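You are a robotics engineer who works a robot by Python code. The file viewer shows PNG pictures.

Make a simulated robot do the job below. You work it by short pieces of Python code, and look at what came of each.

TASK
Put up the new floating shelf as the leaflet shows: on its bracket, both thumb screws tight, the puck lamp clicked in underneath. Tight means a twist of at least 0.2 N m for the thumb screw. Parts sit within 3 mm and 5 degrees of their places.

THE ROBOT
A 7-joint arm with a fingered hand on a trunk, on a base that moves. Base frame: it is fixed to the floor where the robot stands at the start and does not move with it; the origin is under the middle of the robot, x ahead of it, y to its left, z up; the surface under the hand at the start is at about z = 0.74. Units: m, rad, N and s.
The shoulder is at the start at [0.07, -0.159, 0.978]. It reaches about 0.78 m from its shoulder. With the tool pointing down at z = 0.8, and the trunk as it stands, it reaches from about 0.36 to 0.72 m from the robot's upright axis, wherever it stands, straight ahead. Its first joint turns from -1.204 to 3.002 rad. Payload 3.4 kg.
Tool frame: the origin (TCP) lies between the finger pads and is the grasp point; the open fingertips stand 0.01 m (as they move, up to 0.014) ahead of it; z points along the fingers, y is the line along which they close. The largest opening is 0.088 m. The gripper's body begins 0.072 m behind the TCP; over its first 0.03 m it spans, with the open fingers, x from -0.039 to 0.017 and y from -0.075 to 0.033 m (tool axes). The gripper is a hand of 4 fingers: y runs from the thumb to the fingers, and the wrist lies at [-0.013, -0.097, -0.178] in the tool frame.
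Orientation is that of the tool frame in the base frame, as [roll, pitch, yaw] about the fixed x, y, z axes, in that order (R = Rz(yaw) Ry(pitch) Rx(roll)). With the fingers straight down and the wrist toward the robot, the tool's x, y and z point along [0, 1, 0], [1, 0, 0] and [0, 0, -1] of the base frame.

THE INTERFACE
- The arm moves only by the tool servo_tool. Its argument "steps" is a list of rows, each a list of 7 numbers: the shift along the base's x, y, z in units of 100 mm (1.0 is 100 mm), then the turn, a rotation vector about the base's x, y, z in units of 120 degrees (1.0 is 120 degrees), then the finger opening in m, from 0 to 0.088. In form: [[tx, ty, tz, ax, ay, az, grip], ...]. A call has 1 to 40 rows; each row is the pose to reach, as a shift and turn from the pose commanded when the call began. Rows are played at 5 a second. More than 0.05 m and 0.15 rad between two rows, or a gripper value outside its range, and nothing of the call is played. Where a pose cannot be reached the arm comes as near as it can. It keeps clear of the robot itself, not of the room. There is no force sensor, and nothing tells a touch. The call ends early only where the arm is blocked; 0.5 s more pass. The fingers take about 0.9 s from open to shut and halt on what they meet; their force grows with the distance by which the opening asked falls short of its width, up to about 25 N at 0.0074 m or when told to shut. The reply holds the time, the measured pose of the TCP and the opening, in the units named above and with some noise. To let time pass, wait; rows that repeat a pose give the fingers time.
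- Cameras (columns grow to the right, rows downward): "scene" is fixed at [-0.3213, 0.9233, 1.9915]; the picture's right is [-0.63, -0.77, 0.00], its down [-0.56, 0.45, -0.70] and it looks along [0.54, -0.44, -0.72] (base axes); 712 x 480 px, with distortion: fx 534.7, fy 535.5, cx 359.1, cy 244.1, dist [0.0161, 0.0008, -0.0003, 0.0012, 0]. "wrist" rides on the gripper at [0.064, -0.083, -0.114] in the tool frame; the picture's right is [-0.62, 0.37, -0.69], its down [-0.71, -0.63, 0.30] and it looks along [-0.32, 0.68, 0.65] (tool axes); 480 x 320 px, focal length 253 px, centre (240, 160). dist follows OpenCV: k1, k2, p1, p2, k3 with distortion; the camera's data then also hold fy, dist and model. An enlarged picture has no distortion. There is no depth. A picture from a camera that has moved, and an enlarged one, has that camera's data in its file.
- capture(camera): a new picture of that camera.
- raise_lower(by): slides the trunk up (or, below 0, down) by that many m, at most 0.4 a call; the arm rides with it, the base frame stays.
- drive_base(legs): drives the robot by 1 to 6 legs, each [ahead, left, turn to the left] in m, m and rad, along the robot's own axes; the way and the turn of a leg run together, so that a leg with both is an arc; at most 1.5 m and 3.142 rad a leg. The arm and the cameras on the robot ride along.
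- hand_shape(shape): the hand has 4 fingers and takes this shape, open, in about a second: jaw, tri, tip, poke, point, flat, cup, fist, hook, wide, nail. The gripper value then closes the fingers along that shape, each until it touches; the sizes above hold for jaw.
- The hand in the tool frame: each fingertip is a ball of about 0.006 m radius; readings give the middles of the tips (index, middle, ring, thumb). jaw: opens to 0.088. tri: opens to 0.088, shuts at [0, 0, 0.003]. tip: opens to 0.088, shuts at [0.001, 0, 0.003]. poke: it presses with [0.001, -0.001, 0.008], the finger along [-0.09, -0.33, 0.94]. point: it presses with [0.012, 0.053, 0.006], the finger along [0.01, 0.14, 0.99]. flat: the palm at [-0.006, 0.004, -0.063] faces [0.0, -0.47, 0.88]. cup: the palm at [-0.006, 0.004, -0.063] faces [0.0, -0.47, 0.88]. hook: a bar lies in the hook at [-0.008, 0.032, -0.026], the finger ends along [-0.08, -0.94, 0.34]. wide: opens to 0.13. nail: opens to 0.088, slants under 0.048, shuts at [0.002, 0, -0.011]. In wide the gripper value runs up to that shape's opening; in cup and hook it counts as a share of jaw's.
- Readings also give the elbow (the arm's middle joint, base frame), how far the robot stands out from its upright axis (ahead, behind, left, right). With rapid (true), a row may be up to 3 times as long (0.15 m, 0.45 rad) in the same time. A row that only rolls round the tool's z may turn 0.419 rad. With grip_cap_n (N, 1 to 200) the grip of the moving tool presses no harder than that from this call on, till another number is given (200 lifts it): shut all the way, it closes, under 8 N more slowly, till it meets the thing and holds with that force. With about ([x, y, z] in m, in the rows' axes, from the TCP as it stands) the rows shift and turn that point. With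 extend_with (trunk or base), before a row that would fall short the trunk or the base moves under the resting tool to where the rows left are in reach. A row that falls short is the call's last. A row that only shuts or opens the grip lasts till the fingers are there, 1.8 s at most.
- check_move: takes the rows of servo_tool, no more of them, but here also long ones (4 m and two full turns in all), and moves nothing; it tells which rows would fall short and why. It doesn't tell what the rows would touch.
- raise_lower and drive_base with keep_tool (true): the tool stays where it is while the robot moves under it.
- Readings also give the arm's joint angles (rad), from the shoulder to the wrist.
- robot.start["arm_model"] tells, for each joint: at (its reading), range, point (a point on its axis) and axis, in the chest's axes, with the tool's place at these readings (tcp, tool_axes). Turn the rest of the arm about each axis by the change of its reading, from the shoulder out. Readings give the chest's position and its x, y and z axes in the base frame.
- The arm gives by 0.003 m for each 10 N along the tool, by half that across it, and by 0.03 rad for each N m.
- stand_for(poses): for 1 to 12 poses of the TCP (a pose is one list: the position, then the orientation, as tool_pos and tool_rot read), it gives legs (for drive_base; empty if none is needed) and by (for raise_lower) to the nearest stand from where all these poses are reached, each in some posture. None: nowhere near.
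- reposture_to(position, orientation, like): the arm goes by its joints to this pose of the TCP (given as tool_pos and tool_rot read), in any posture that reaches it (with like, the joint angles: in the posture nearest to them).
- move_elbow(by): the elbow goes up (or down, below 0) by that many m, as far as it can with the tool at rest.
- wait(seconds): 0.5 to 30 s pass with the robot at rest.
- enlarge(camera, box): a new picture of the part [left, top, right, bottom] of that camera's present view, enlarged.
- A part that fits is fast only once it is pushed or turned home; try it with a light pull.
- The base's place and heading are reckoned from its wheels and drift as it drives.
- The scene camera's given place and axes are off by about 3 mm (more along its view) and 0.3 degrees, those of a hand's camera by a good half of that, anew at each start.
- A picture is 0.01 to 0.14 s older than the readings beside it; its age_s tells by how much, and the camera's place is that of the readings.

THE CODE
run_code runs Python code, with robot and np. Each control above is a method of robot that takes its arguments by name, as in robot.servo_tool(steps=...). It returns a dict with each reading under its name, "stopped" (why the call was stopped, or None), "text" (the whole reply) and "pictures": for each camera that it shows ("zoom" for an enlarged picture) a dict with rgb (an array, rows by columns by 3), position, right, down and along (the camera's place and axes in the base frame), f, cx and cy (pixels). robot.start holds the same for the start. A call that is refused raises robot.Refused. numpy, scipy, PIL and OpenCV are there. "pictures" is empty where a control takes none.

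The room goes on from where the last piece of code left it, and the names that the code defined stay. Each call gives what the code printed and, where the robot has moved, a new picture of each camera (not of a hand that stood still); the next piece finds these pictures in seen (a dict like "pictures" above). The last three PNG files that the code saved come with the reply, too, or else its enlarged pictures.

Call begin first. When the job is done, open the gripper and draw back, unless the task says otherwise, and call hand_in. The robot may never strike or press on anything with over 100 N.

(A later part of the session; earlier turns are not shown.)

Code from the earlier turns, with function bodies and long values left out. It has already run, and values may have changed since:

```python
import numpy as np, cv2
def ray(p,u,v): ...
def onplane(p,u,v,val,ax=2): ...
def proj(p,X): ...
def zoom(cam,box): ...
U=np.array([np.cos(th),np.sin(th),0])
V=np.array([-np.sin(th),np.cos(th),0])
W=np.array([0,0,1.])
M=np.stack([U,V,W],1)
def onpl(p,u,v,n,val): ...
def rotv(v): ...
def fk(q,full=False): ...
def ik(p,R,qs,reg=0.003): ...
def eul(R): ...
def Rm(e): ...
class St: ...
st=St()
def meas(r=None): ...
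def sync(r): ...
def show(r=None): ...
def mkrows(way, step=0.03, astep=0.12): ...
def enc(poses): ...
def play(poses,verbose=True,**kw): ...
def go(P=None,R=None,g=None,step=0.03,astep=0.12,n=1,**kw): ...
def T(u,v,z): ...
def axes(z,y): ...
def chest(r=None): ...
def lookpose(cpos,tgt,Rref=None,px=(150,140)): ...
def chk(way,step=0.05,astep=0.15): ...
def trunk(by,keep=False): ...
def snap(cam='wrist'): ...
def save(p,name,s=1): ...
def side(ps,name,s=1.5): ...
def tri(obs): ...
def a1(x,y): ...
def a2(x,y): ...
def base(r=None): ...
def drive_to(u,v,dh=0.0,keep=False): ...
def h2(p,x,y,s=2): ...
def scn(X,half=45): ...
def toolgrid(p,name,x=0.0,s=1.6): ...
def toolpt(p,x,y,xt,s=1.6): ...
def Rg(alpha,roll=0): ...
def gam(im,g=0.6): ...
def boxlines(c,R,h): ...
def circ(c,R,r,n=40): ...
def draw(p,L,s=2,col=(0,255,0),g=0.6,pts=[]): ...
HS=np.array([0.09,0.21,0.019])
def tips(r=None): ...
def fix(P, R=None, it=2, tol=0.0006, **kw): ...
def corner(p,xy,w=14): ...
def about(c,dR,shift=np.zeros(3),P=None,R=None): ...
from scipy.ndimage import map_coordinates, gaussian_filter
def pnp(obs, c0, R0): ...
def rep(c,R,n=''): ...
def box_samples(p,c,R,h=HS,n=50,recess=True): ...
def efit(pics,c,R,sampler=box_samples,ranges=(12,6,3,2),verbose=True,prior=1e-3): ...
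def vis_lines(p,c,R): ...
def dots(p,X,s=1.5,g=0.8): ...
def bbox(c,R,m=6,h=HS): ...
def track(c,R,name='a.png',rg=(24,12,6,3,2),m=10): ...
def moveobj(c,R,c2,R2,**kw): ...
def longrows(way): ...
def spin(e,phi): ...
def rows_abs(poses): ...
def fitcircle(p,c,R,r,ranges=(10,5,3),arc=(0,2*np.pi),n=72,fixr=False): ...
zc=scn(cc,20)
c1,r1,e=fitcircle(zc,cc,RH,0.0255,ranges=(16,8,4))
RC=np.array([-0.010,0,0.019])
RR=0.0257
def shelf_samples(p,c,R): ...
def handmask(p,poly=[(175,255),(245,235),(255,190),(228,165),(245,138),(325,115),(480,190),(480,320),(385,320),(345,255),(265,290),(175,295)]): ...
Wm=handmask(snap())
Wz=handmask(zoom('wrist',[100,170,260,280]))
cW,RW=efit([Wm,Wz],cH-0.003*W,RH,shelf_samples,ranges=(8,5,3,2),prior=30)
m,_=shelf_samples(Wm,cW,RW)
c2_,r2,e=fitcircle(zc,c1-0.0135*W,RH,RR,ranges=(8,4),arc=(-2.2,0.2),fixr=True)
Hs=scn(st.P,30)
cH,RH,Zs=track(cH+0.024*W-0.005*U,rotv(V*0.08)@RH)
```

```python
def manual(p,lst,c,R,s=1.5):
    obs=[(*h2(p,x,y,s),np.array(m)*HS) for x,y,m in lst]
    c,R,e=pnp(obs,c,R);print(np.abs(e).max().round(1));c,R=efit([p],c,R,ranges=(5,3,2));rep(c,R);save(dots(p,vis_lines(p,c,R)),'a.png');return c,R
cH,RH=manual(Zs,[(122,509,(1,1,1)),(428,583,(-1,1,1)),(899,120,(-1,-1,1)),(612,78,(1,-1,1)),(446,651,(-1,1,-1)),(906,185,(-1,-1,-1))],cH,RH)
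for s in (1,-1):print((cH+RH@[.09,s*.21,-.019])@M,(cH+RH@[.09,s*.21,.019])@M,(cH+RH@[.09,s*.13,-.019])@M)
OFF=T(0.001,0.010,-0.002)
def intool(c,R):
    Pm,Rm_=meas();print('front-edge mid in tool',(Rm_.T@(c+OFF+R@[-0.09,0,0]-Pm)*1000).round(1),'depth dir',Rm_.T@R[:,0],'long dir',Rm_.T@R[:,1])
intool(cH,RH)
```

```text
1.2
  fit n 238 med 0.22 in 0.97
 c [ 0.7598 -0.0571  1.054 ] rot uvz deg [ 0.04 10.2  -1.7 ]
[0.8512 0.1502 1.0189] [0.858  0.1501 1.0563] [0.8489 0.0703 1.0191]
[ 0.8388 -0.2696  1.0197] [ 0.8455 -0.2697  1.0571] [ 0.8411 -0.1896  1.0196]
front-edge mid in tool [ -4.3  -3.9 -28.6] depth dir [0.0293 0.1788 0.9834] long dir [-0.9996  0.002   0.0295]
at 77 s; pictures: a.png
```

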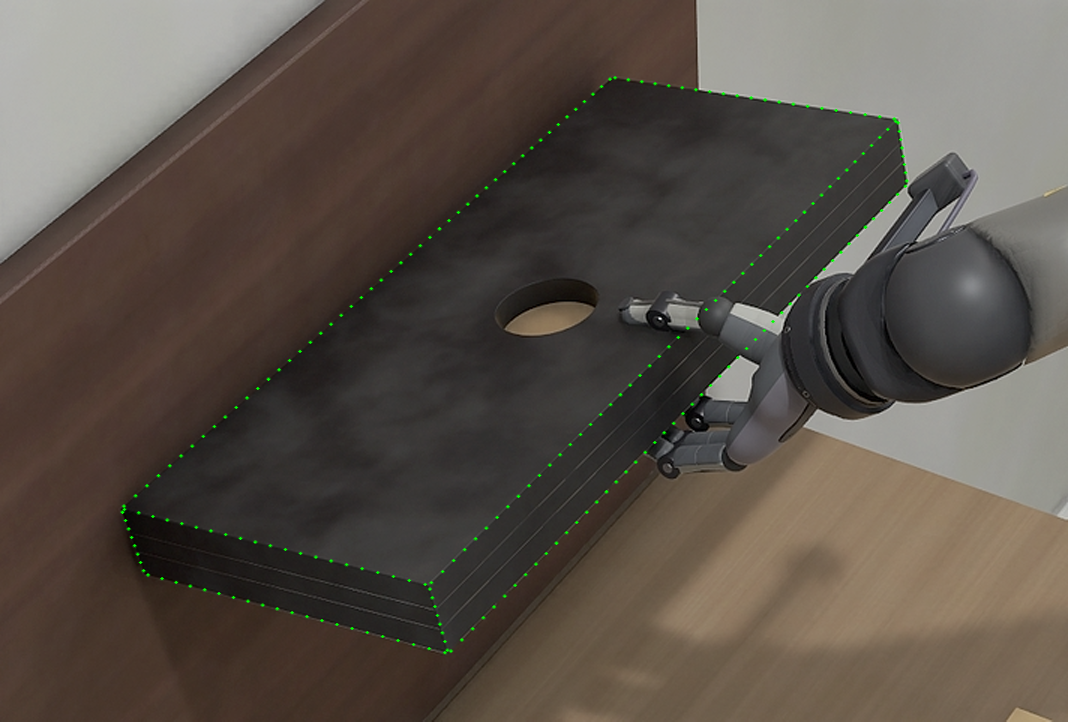

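```python
robot.wait(seconds=3)
cH,RH,Zs=track(cH,RH,rg=(8,4,2));intool(cH,RH)
go(st.P-0.015*U,step=0.003)
cH,RH,Zs=track(cH-0.012*U,RH,rg=(16,8,4,2));intool(cH,RH)
print(st.r['fingertips'])
Wm=snap();save(gam(Wm['rgb']),'b.png',2.5)
```

```text
fit n 232 med 0.22 in 0.97
 c [ 0.7598 -0.057   1.054 ] rot uvz deg [ 0.05 10.19 -1.7 ]
front-edge mid in tool [ -4.3  -3.9 -28.6] depth dir [0.0293 0.1787 0.9835] long dir [-0.9996  0.0019  0.0294]
t 82.0 uvz [ 0.6868 -0.05    1.064 ] cmd-err mm [ 1.5  0.1 -1. ] deg [ 0.11 -0.55 -0.02] open 0.0309 q [ 2.25  0.26  0.55  1.41 -1.8  -0.48 -1.71] stop None
  fit n 231 med 0.14 in 0.99
 c [ 0.7458 -0.0582  1.0532] rot uvz deg [-0.02 10.25 -1.45]
front-edge mid in tool [ -4.1  -3.2 -28.6] depth dir [0.025  0.1777 0.9838] long dir [-0.9997  0.0025  0.0249]
[[0.0055, 0.0262, 0.0019], [-0.009, 0.0256, 0.0031], [-0.0232, 0.0258, 0.0002], [-0.0001, -0.0191, 0.0021]]
at 82 s; pictures: scene, wrist, a.png, b.png
```

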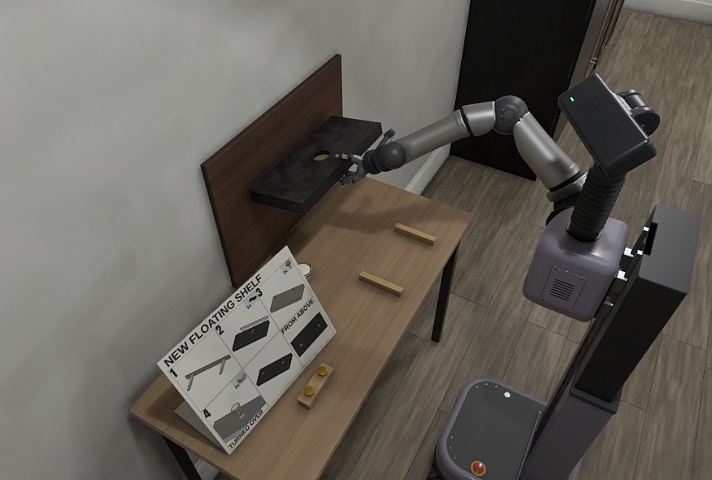

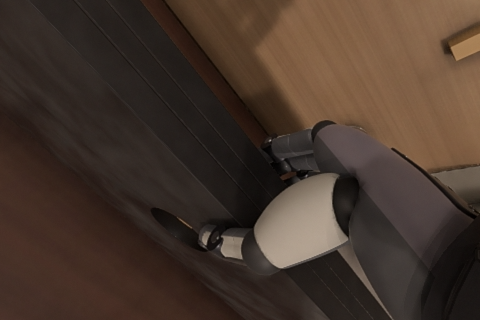

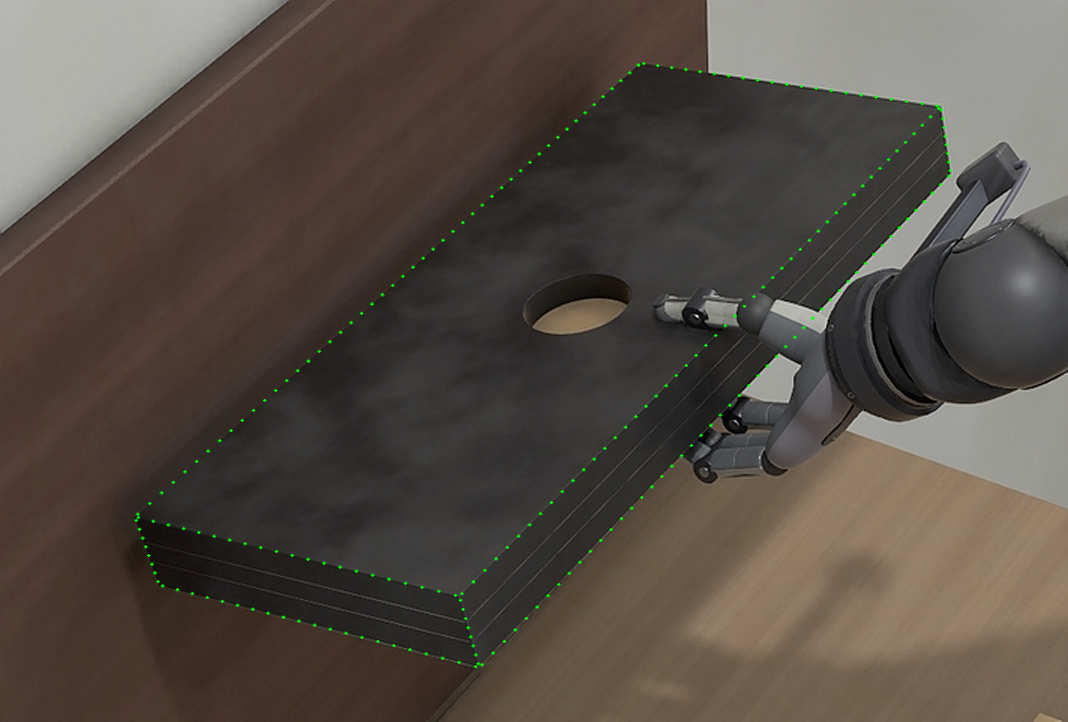

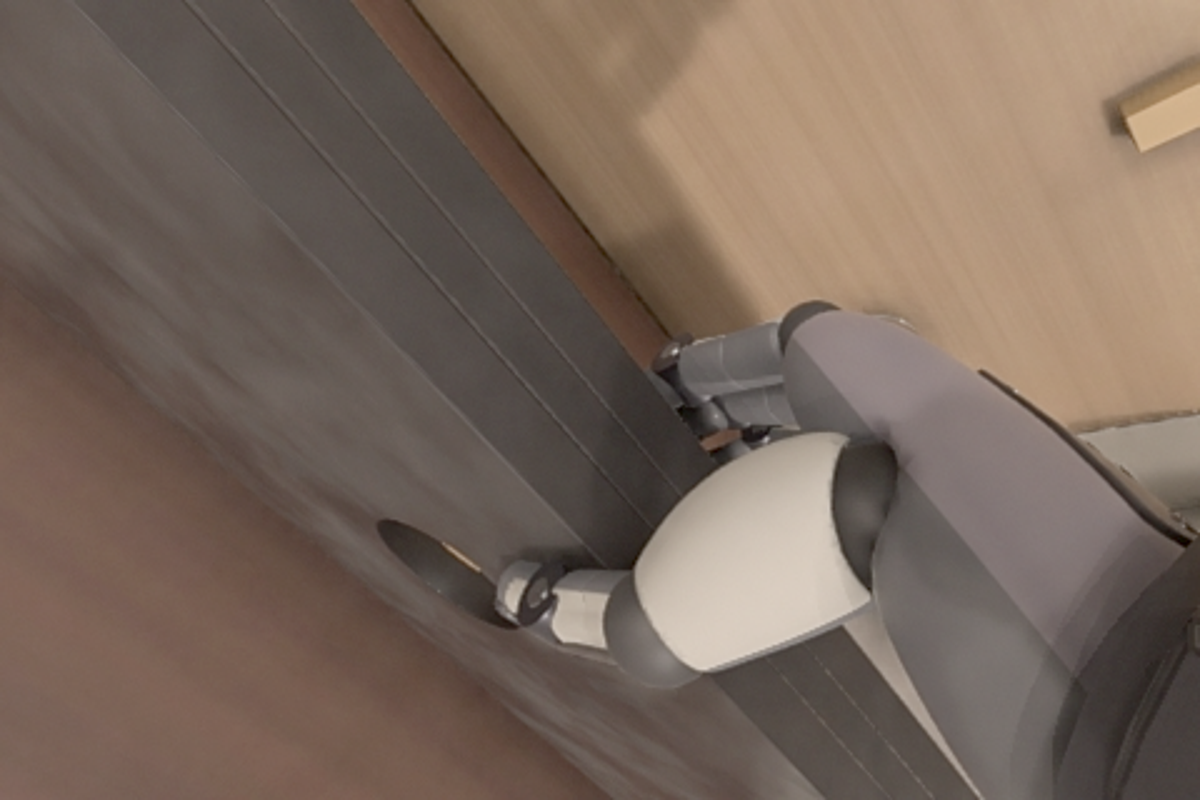

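```python
def predict(c,R,P0,R0):
    P1,R1=meas();d=R1@R0.T;return P1+d@(c+OFF-P0)-OFF,d@R
def track2(c,R,name='a.png',m=12):
    # multi-start over droop and slide
    z=zoom('scene',bbox(c,R,m));best=None
    g=np.stack([gaussian_filter(np.sqrt(z['rgb'][...,k].astype(float)+4),0.9) for k in range(3)])
    gm=np.sqrt((np.stack(np.gradient(g,axis=(1,2)))**2).sum((0,1)))
    piv=c+R@[-0.06,0,0]
    for dd in (0,-6,6,12,-12):
      for sl in (0,0.008):
        dR=rotv(R[:,1]*np.radians(dd))
        try: c2,R2=efit([z],piv+dR@(c-piv)+sl*R[:,0],dR@R,ranges=(20,10,5,2),verbose=False)
        except Exception as ex: continue
        q=proj(z,vis_lines(z,c2,R2));sc=np.minimum(map_coordinates(gm,[q[:,1],q[:,0]],order=1),0.25).mean()
        if best is None or sc>best[0]:best=(sc,c2,R2)
    _,c,R=best;print('score',round(best[0],3));rep(c,R);intool(c,R);save(dots(z,vis_lines(z,c,R)),name);return c,R,z
P0,R0=meas()
go(st.P+0.03*W,step=0.003)
cH,RH,Zs=track2(*predict(cH,RH,P0,R0))
print(st.r['fingertips'],[(cH+RH@[.09,s*.13,-.019])@M for s in(1,-1)])
```

```text
t 84.6 uvz [ 0.6849 -0.0487  1.0927] cmd-err mm [-0.3  1.4 -2.3] deg [0.23 0.08 0.32] open 0.0318 q [ 2.3   0.27  0.58  1.4  -1.65 -0.52 -1.87] stop None
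score 0.179
 c [ 0.7462 -0.0611  1.076 ] rot uvz deg [ 6.27 14.72 -4.32]
front-edge mid in tool [ -3.2  -4.2 -24.6] depth dir [0.0665 0.2466 0.9668] long dir [-0.9909 -0.0974  0.093 ]
[[0.0035, 0.0272, 0.0023], [-0.009, 0.0256, 0.0031], [-0.0217, 0.0228, 0.001], [0.0032, -0.0185, 0.0015]] [array([0.8397, 0.0645, 1.0473]), array([ 0.8167, -0.1932,  1.0217])]
at 85 s; pictures: scene, wrist, a.png
```

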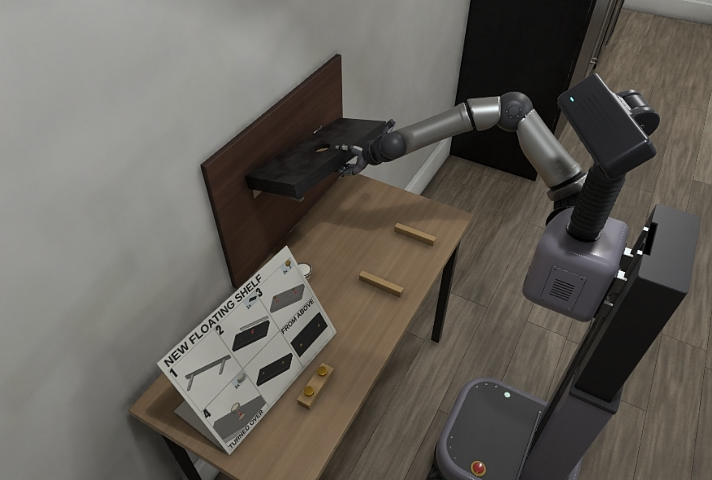

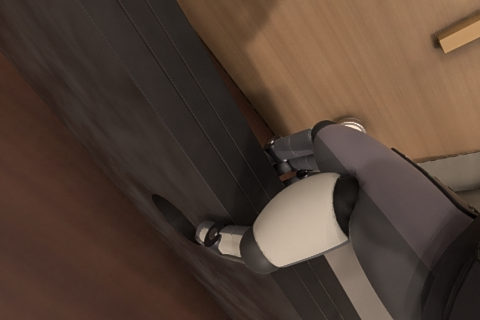

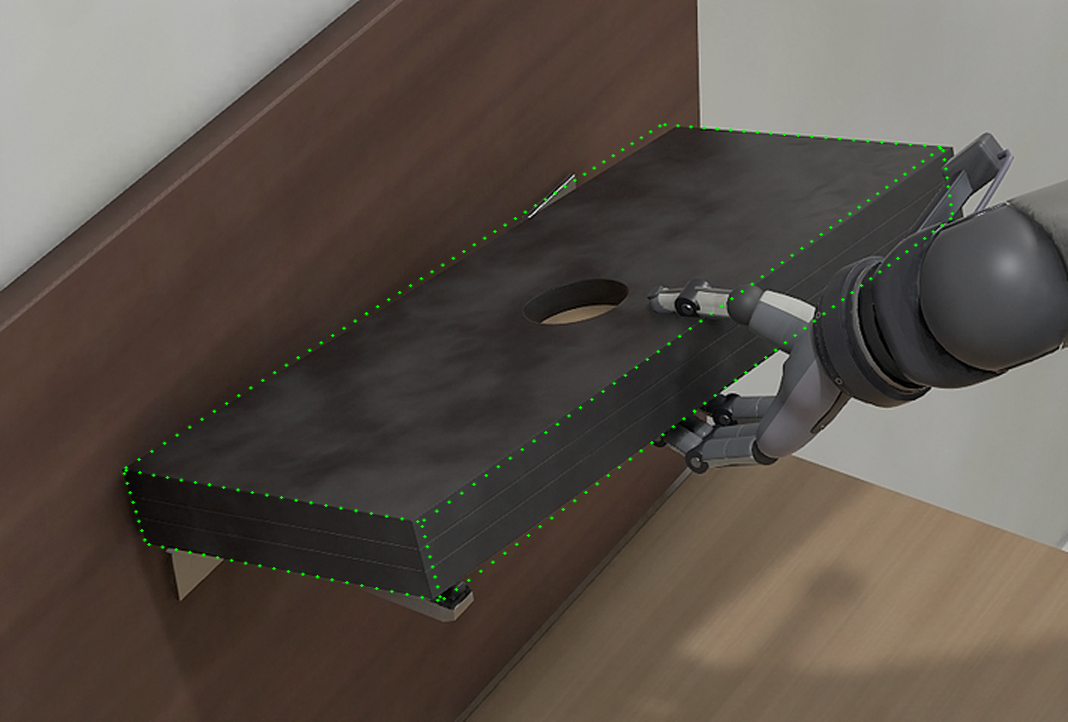

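```python
P0,R0=meas()
go(st.P-0.028*W-0.005*U,step=0.004)
go(st.P-0.027*W,step=0.004)
print(st.r['fingertips'])
cH,RH,Zs=track2(T(0.748,-0.06,1.038),rotv(W*np.radians(-3))@M)
```

```text
t 86.8 uvz [ 0.6798 -0.0474  1.068 ] cmd-err mm [-0.4  2.6  1. ] deg [ 0.05 -1.24 -0.42] open 0.0315 q [ 2.28  0.24  0.52  1.45 -1.83 -0.48 -1.64] stop None
t 89.5 uvz [ 0.6808 -0.0499  1.0395] cmd-err mm [ 0.5  0.2 -0.5] deg [ 0.11 -1.47 -0.02] open 0.0317 q [ 2.21  0.25  0.53  1.45 -1.98 -0.48 -1.52] stop None
[[0.0047, 0.0267, 0.0045], [-0.0085, 0.0261, 0.004], [-0.023, 0.0255, -0.0001], [-0.0004, -0.0192, 0.0016]]
score 0.246
 c [ 0.7399 -0.0601  1.0384] rot uvz deg [-0.11  0.51 -4.66]
front-edge mid in tool [ -7.    1.8 -29.6] depth dir [0.081  0.0245 0.9964] long dir [-0.9967  0.0035  0.0809]
at 90 s; pictures: scene, wrist, a.png
```

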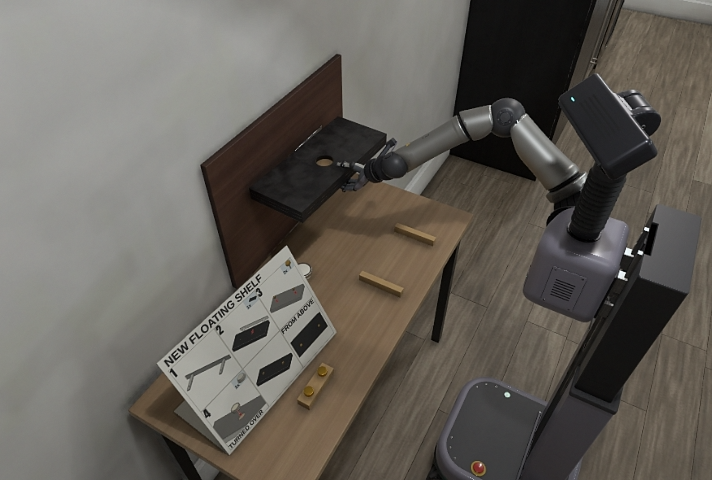

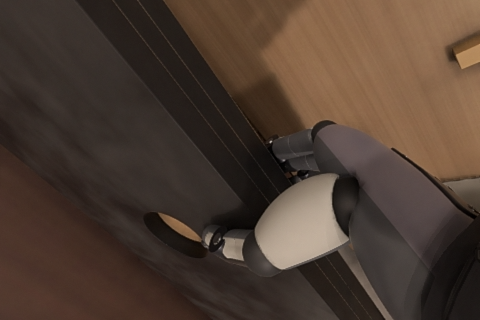

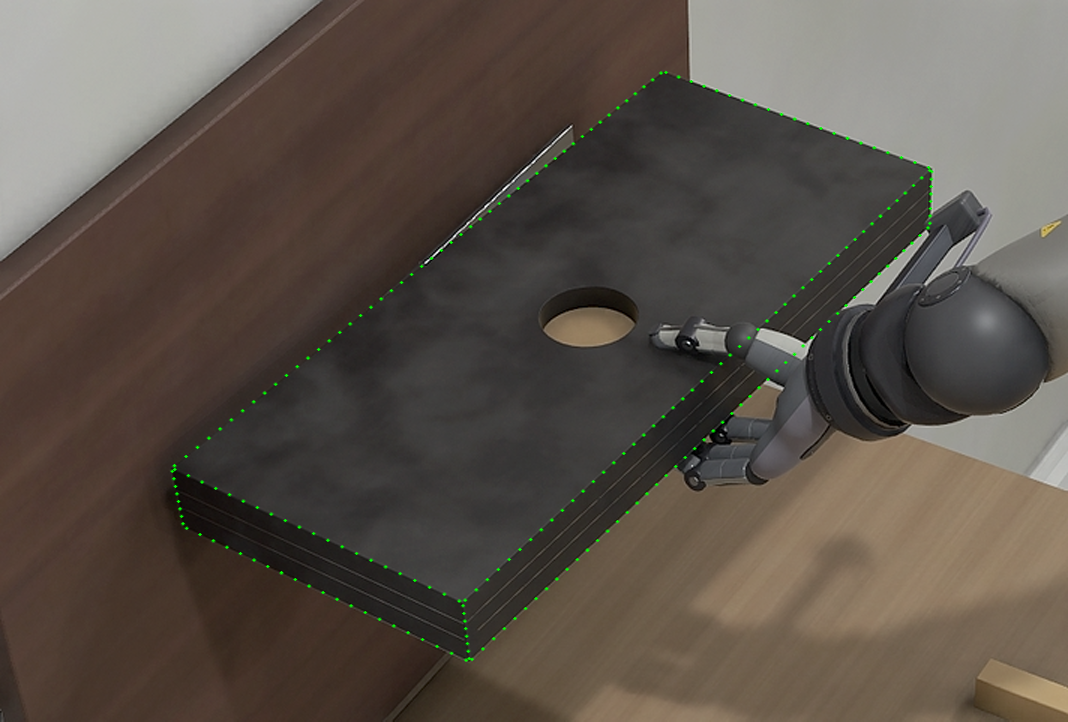

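```python
for k in range(10):
    go(st.P+0.003*U,n=2)
    z=zoom('scene',bbox(cH,RH,10));cH,RH=efit([z],cH,RH,ranges=(12,6,3,2),verbose=False);rep(cH,RH,'    ');print('    ',st.r['fingertips'])
    p,_=meas()
    if (st.P-p)@U>0.007:break
intool(cH,RH);save(dots(z,vis_lines(z,cH,RH)),'a.png')
```

```text
t 90.5 uvz [ 0.6834 -0.0485  1.0403] cmd-err mm [0.1 1.5 0.3] deg [ 0.17 -0.38 -0.31] open 0.0309 q [ 2.21  0.24  0.52  1.42 -1.9  -0.47 -1.59] stop None
     c [ 0.7413 -0.0595  1.0386] rot uvz deg [-0.09  0.6  -4.98]
     [[0.0047, 0.0267, 0.0045], [-0.0085, 0.0261, 0.004], [-0.023, 0.0255, -0.0001], [-0.0004, -0.0192, 0.0016]]
t 91.1 uvz [ 0.6869 -0.0493  1.0399] cmd-err mm [ 0.6  0.8 -0.1] deg [ 0.11 -0.32 -0.25] open 0.0309 q [ 2.2   0.23  0.52  1.4  -1.88 -0.46 -1.61] stop None
     c [ 0.7438 -0.0595  1.0387] rot uvz deg [-0.08  0.57 -5.08]
     [[0.0047, 0.0267, 0.0045], [-0.0085, 0.0261, 0.004], [-0.023, 0.0255, -0.0001], [-0.0004, -0.0192, 0.0016]]
t 91.8 uvz [ 0.6882 -0.0495  1.0408] cmd-err mm [-1.1  0.6  0.8] deg [ 0.11 -0.32 -0.14] open 0.0309 q [ 2.2   0.23  0.52  1.39 -1.86 -0.46 -1.62] stop None
     c [ 0.746  -0.0595  1.0392] rot uvz deg [-0.07  0.75 -5.14]
     [[0.0047, 0.0267, 0.0045], [-0.0085, 0.0261, 0.004], [-0.023, 0.0255, -0.0001], [0.0001, -0.0185, 0.0016]]
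t 92.6 uvz [ 0.6927 -0.0507  1.0385] cmd-err mm [ 0.4 -0.6 -1.5] deg [-0.   -0.26 -0.19] open 0.0309 q [ 2.18  0.22  0.52  1.37 -1.85 -0.45 -1.64] stop None
     c [ 0.7494 -0.0603  1.0386] rot uvz deg [-0.08  0.18 -4.56]
     [[0.0043, 0.0247, 0.004], [-0.0091, 0.0258, 0.0029], [-0.023, 0.0255, -0.0001], [0.0001, -0.0185, 0.0016]]
t 93.4 uvz [ 0.6946 -0.0521  1.0387] cmd-err mm [-0.7 -2.  -1.3] deg [-0.   -0.26 -0.42] open 0.031 q [ 2.18  0.22  0.52  1.36 -1.83 -0.45 -1.66] stop None
     c [ 0.7509 -0.0607  1.0387] rot uvz deg [-0.08  0.22 -4.09]
     [[0.0043, 0.0247, 0.004], [-0.0091, 0.0258, 0.0029], [-0.023, 0.0255, -0.0001], [0.0001, -0.0185, 0.0016]]
t 94.2 uvz [ 0.6966 -0.0498  1.0384] cmd-err mm [-1.7  0.3 -1.6] deg [-0.   -0.32 -0.31] open 0.031 q [ 2.17  0.21  0.52  1.33 -1.81 -0.45 -1.68] stop None
     c [ 0.7547 -0.0594  1.0384] rot uvz deg [-0.1   0.1  -2.97]
     [[0.0043, 0.0247, 0.004], [-0.0091, 0.0258, 0.0029], [-0.023, 0.0255, -0.0001], [0.0001, -0.0185, 0.0016]]
t 95.1 uvz [ 0.7015 -0.0509  1.0375] cmd-err mm [ 0.3 -0.8 -2.5] deg [-0.06 -0.21 -0.08] open 0.031 q [ 2.16  0.21  0.52  1.31 -1.78 -0.44 -1.71] stop None
     c [ 0.7585 -0.0592  1.0375] rot uvz deg [-0.14  0.08 -1.96]
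     [[0.0043, 0.0247, 0.004], [-0.0091, 0.0258, 0.0029], [-0.023, 0.0255, -0.0001], [0.0001, -0.0185, 0.0016]]
t 95.7 uvz [ 0.7024 -0.0494  1.0383] cmd-err mm [-1.8  0.6 -1.7] deg [-0.06 -0.15 -0.42] open 0.031 q [ 2.15  0.2   0.52  1.3  -1.77 -0.44 -1.73] stop None
     c [ 0.7615 -0.0595  1.0363] rot uvz deg [-0.22  0.09 -1.34]
     [[0.0043, 0.0247, 0.004], [-0.0091, 0.0258, 0.0029], [-0.023, 0.0255, -0.0001], [0.0001, -0.0185, 0.0016]]
t 96.4 uvz [ 0.7064 -0.0494  1.0389] cmd-err mm [-0.8  0.6 -1.1] deg [-0.   -0.32 -0.19] open 0.031 q [ 2.15  0.2   0.53  1.28 -1.75 -0.44 -1.75] stop None
     c [ 0.7635 -0.0589  1.0368] rot uvz deg [-0.21  0.32 -0.64]
     [[0.0043, 0.0247, 0.004], [-0.0091, 0.0258, 0.0029], [-0.023, 0.0255, -0.0001], [0.0001, -0.0185, 0.0016]]
t 97.2 uvz [ 0.7073 -0.0503  1.0406] cmd-err mm [-2.9 -0.3  0.6] deg [-0.11 -0.09 -0.19] open 0.031 q [ 2.14  0.2   0.53  1.26 -1.73 -0.44 -1.78] stop None
     c [ 0.7638 -0.0577  1.0381] rot uvz deg [-0.16  0.39 -0.29]
     [[0.0043, 0.0247, 0.004], [-0.0091, 0.0258, 0.0029], [-0.023, 0.0255, -0.0001], [0.0001, -0.0185, 0.0016]]
front-edge mid in tool [ -3.    4.1 -32.5] depth dir [ 0.0019 -0.0014  1.    ] long dir [-1.     -0.0012  0.0019]
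at 97 s; pictures: scene, wrist, a.png
```

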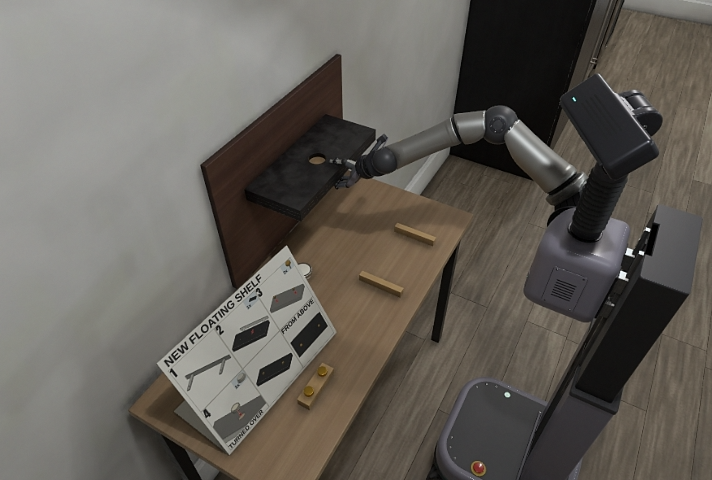

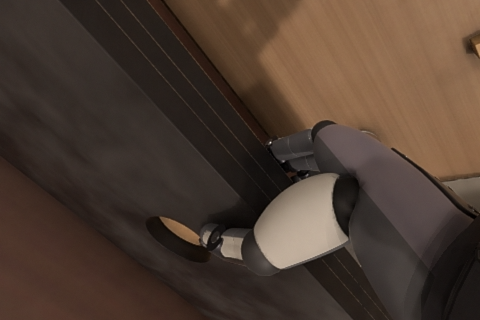

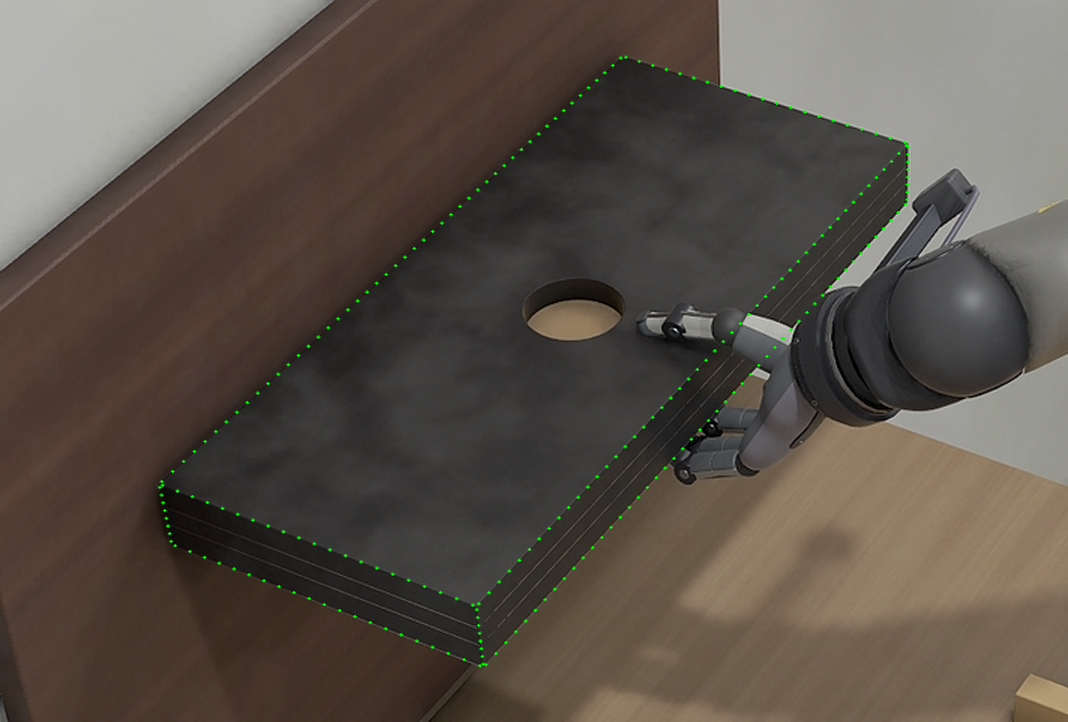

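```python
for k in range(6):
    go(st.P+0.002*U,n=2)
    z=zoom('scene',bbox(cH,RH,10));cH,RH=efit([z],cH,RH,ranges=(6,3,2),verbose=False);rep(cH,RH,'    ');print('    ',st.r['fingertips'])
    p,_=meas()
    if (st.P-p)@U>0.008:break
intool(cH,RH)
go(st.P-0.004*U,n=2)
Hs=scn(st.P,30);save(gam(Hs['rgb'],0.8),'b.png',1.3)
```

```text
t 97.9 uvz [ 0.708  -0.0502  1.0401] cmd-err mm [-4.3 -0.1  0.1] deg [-0.    0.02 -0.25] open 0.0312 q [ 2.13  0.2   0.53  1.25 -1.71 -0.44 -1.79] stop None
     c [ 0.7579 -0.0472  1.0482] rot uvz deg [ 0.39 -0.33  0.04]
     [[0.0043, 0.0247, 0.004], [-0.0089, 0.0247, 0.0035], [-0.023, 0.0255, -0.0001], [0.0001, -0.0185, 0.0016]]
t 98.6 uvz [ 0.707  -0.0506  1.0389] cmd-err mm [-7.2 -0.6 -1.1] deg [-0.06  0.08 -0.25] open 0.0313 q [ 2.13  0.2   0.54  1.24 -1.7  -0.44 -1.81] stop None
     c [ 0.7639 -0.0578  1.0381] rot uvz deg [-0.17  0.43 -0.31]
     [[0.0043, 0.0247, 0.004], [-0.0089, 0.0247, 0.0035], [-0.023, 0.0255, -0.0001], [0.0014, -0.0189, 0.0024]]
t 99.3 uvz [ 0.7088 -0.0504  1.0399] cmd-err mm [-7.4 -0.3 -0.1] deg [ 0.    0.25 -0.25] open 0.032 q [ 2.12  0.2   0.54  1.23 -1.68 -0.44 -1.83] stop None
     c [ 0.7582 -0.0474  1.0482] rot uvz deg [ 0.39 -0.01  0.03]
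     [[0.0045, 0.025, 0.0042], [-0.0085, 0.0264, 0.0027], [-0.023, 0.0255, -0.0001], [-0.0004, -0.0192, 0.0021]]
t 100.0 uvz [ 0.7098 -0.0495  1.0402] cmd-err mm [-8.4  0.6  0.2] deg [ 0.17  0.31 -0.19] open 0.0317 q [ 2.11  0.2   0.55  1.22 -1.67 -0.44 -1.85] stop None
     c [ 0.7642 -0.0581  1.0375] rot uvz deg [-0.19  0.37 -0.32]
     [[0.0048, 0.0258, 0.0047], [-0.0085, 0.0264, 0.0027], [-0.0229, 0.0274, 0.0001], [-0.0001, -0.0182, 0.0016]]
front-edge mid in tool [ -1.8   4.6 -34.6] depth dir [ 0.0025 -0.0088  1.    ] long dir [-1.      0.0043  0.0025]
t 100.6 uvz [ 0.7085 -0.0508  1.0381] cmd-err mm [-5.8 -0.7 -1.9] deg [ 0.23  0.37 -0.42] open 0.0318 q [ 2.12  0.2   0.54  1.23 -1.68 -0.44 -1.82] stop None
at 101 s; pictures: scene, wrist, b.png
```

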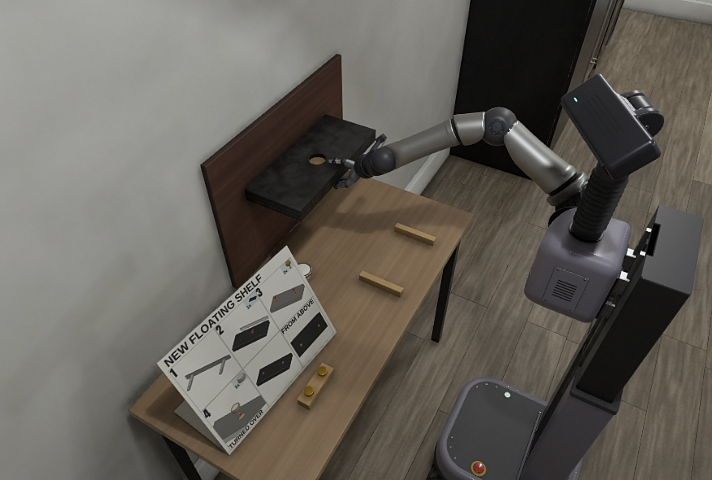

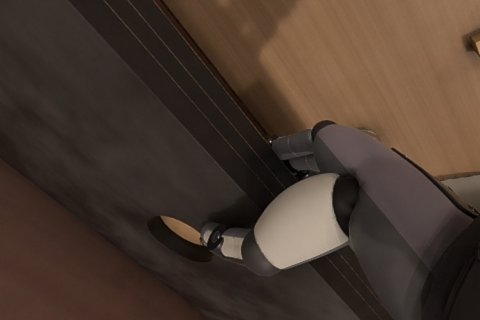

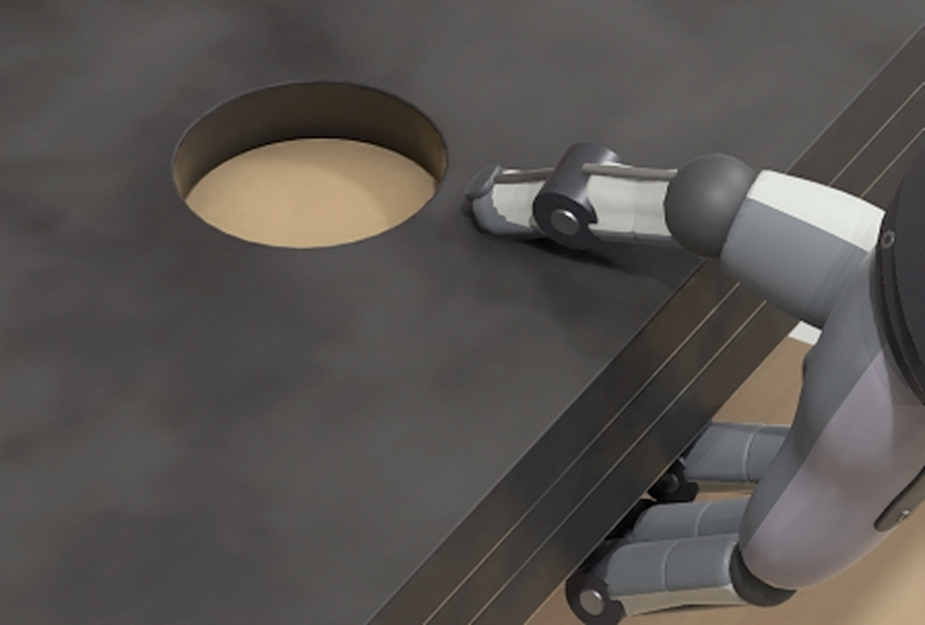

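```python
go(st.P-0.005*U,n=3)
def shelf_samples2(p,c,R):
    m,t=shelf_samples(p,c,R);k=m[:,0]<0.085;return m[k],t[k]
def wfit(c,R,name='a.png',ranges=(8,5,3,2)):
    Wm=handmask(snap());Wz=handmask(zoom('wrist',[100,170,260,280]));Wy=handmask(zoom('wrist',[90,0,290,135]))
    c,R=efit([Wm],c,R,shelf_samples2,ranges=ranges,prior=30,verbose=False)
    c,R=efit([Wm,Wz,Wy],c,R,shelf_samples2,ranges=(8,5,3,2),prior=30);rep(c,R,'wrist')
    m,_=shelf_samples(Wm,c,R);side([dots(Wm,c+m@R.T,2,0.6),dots(Wz,c+m@R.T,2,0.6)],name,1)
    Pm,Rm_=meas();print('front-edge mid in tool',(Rm_.T@(c+R@[-0.09,0,0]-Pm)*1000).round(1),'depth dir',Rm_.T@R[:,0],'long dir',Rm_.T@R[:,1])
    return c,R
cH,RH,Zs=track(T(0.7638,-0.0577,1.038),RH,rg=(6,3,2),name='c.png');intool(cH,RH)
cW,RW=wfit(cH+OFF,RH)
Hs=scn(st.P,30)
Pm,Rm_=meas()
save(draw(Hs,[np.linspace(Pm-OFF+Rm_@[0,y,-0.06],Pm-OFF+Rm_@[0,y,0.01],8) for y in(-0.02,-0.03)]+[np.linspace(Pm-OFF+Rm_@[0,-0.04,z],Pm-OFF+Rm_@[0,-0.015,z],8) for z in(0,-0.02,-0.04,-0.06)],1.5,g=0.8,pts=tips()-OFF),'b.png')
```

```text
t 101.6 uvz [ 0.7079 -0.0508  1.0376] cmd-err mm [-1.3 -0.7 -2.4] deg [ 0.17  0.19 -0.42] open 0.0317 q [ 2.13  0.21  0.55  1.25 -1.72 -0.45 -1.8 ] stop None
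  fit n 234 med 0.2 in 0.95
 c [ 0.7645 -0.0587  1.0358] rot uvz deg [-0.22 -0.19 -0.35]
front-edge mid in tool [ -2.4   4.5 -32.4] depth dir [-0.0012 -0.0165  0.9999] long dir [-1.      0.0049 -0.0011]
  fit n 179 med 0.24 in 0.94
wrist c [ 0.7622 -0.0457  1.0338] rot uvz deg [-0.9  -0.27 -1.29]
front-edge mid in tool [ -6.8   4.7 -35.7] depth dir [ 0.0153 -0.0181  0.9997] long dir [-0.9997  0.0164  0.0156]
at 102 s; pictures: scene, wrist, c.png, a.png, b.png
```

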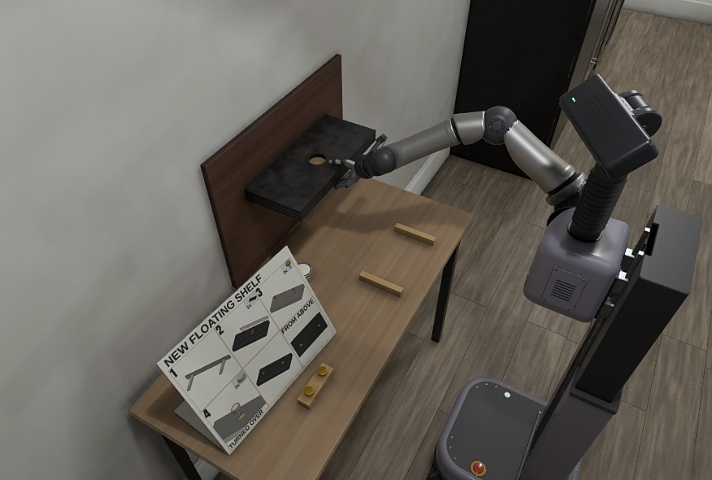

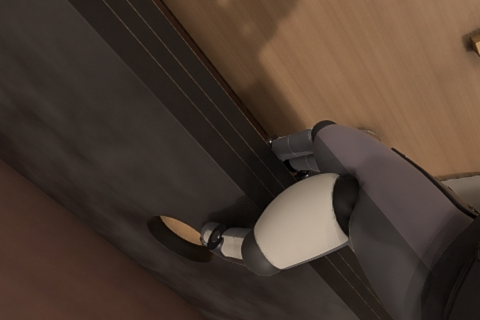

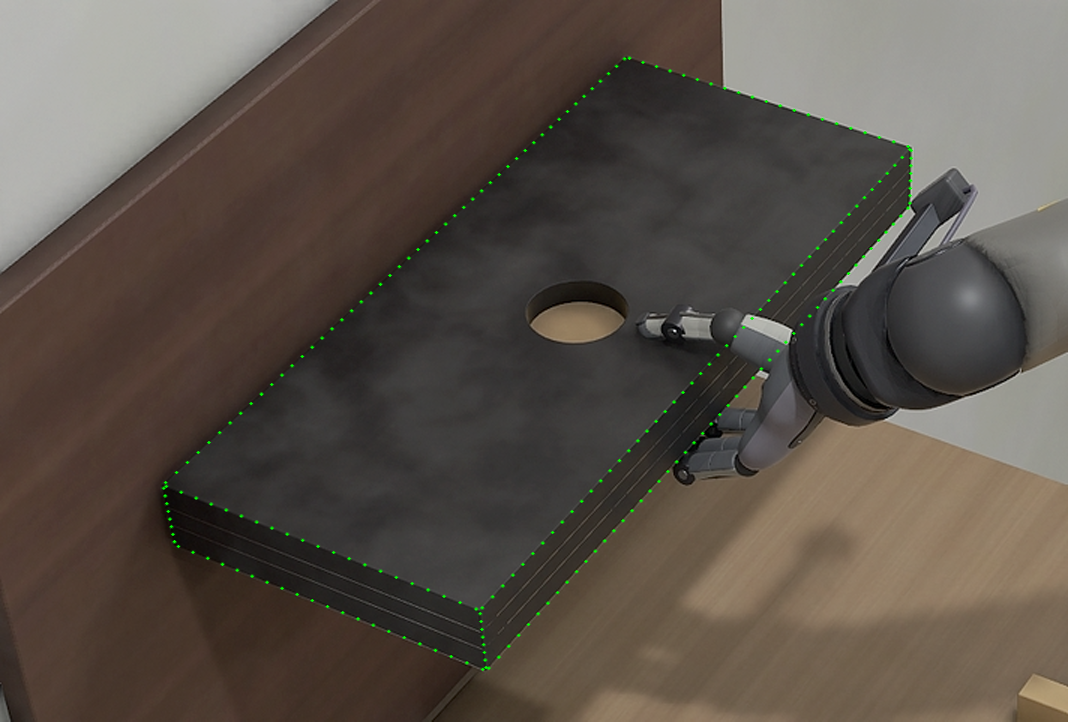

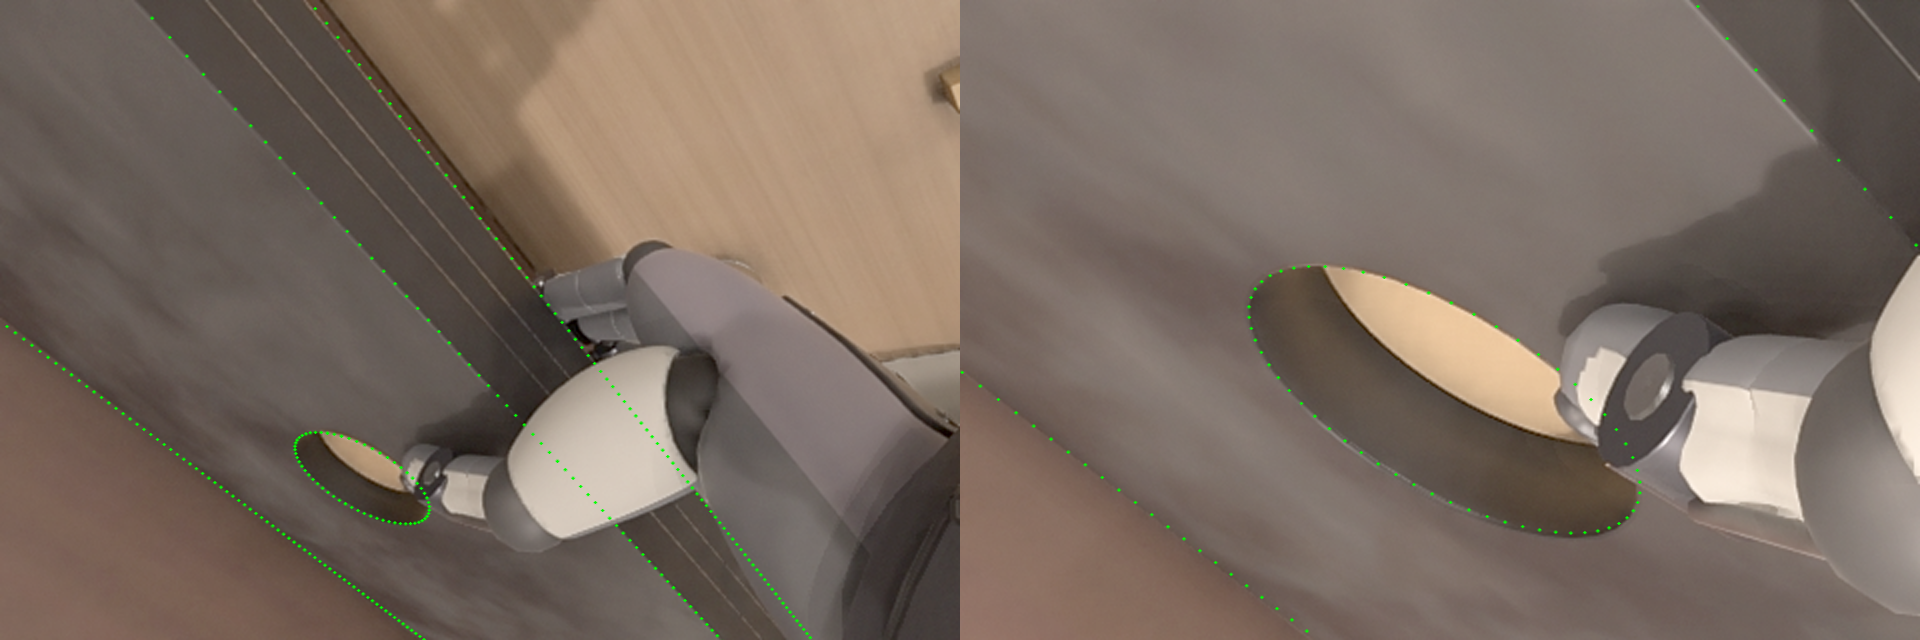

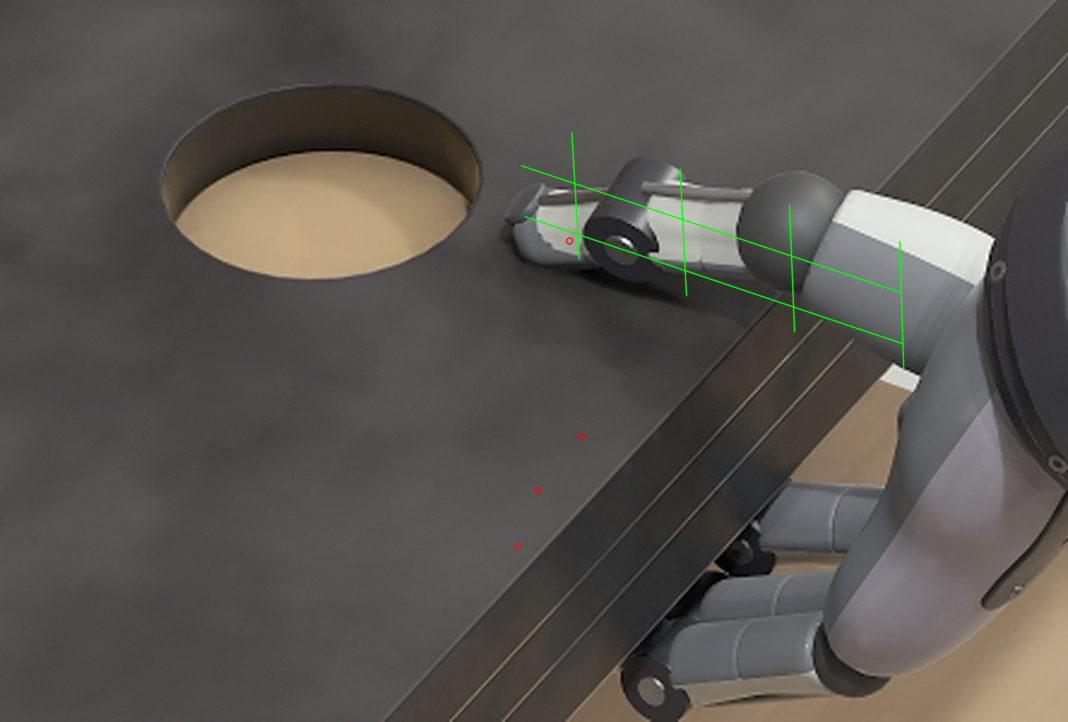

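```python
OFF=T(-0.003,0.012,-0.002)
st.g=0.03
go(g=0.062,n=6)
trunk(-0.10,keep=True)
go(T(0.705,-0.062,1.037),Rg(-11),step=0.004,astep=0.05)
fix(T(0.7116,-0.062,1.0378),Rg(-11),it=1)
go(g=0.036,n=6);go(g=0.0,n=3);go(n=2)
print(st.r['fingertips'])
cW,RW=wfit(cW,RW)
```

```text
t 103.7 uvz [ 0.7094 -0.0508  1.0405] cmd-err mm [ 0.2 -0.7  0.5] deg [ 0.06 -0.49 -0.31] open 0.0621 q [ 2.13  0.2   0.54  1.25 -1.74 -0.44 -1.78] stop None
t 105.7 uvz [ 0.7104 -0.0496  1.0408] cmd-err mm [0. 0. 0.] deg [0. 0. 0.] open 0.0621 q [ 2.23  0.26  0.7   1.17 -1.45 -0.62 -2.18] stop None
t 107.1 uvz [ 0.7039 -0.0615  1.0361] cmd-err mm [-1.1  0.5 -0.9] deg [-0.    0.07  0.45] open 0.0621 q [ 2.32  0.25  0.51  1.37 -2.   -0.42 -1.53] stop None
t 108.1 uvz [ 0.7113 -0.0621  1.0369] cmd-err mm [-1.3  0.4 -1.8] deg [0.06 0.31 0.32] open 0.0621 q [ 2.3   0.23  0.5   1.32 -1.94 -0.41 -1.58] stop None
t 111.3 uvz [ 0.7124 -0.0619  1.0367] cmd-err mm [-0.3  0.7 -2. ] deg [0.06 0.42 0.44] open 0.0374 q [ 2.3   0.23  0.5   1.32 -1.93 -0.41 -1.59] stop None
t 112.2 uvz [ 0.7124 -0.062   1.0371] cmd-err mm [-0.3  0.6 -1.6] deg [-0.11  0.65  0.49] open 0.0322 q [ 2.3   0.23  0.5   1.32 -1.92 -0.41 -1.59] stop None
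t 112.7 uvz [ 0.7124 -0.0622  1.037 ] cmd-err mm [-0.3  0.3 -1.7] deg [-0.11  0.6   0.21] open 0.0315 q [ 2.3   0.23  0.5   1.31 -1.92 -0.41 -1.59] stop None
[[0.0039, 0.0269, 0.0031], [-0.0098, 0.0265, 0.0029], [-0.0233, 0.0261, -0.0002], [0.0, -0.0194, 0.0029]]
  fit n 156 med 0.24 in 0.93
wrist c [ 0.7629 -0.0455  1.0333] rot uvz deg [ 0.37 -0.38  0.26]
front-edge mid in tool [-16.1  -3.  -39.6] depth dir [-0.0086  0.1753  0.9845] long dir [-0.9999 -0.0099 -0.007 ]
at 113 s; pictures: scene, wrist, a.png
```

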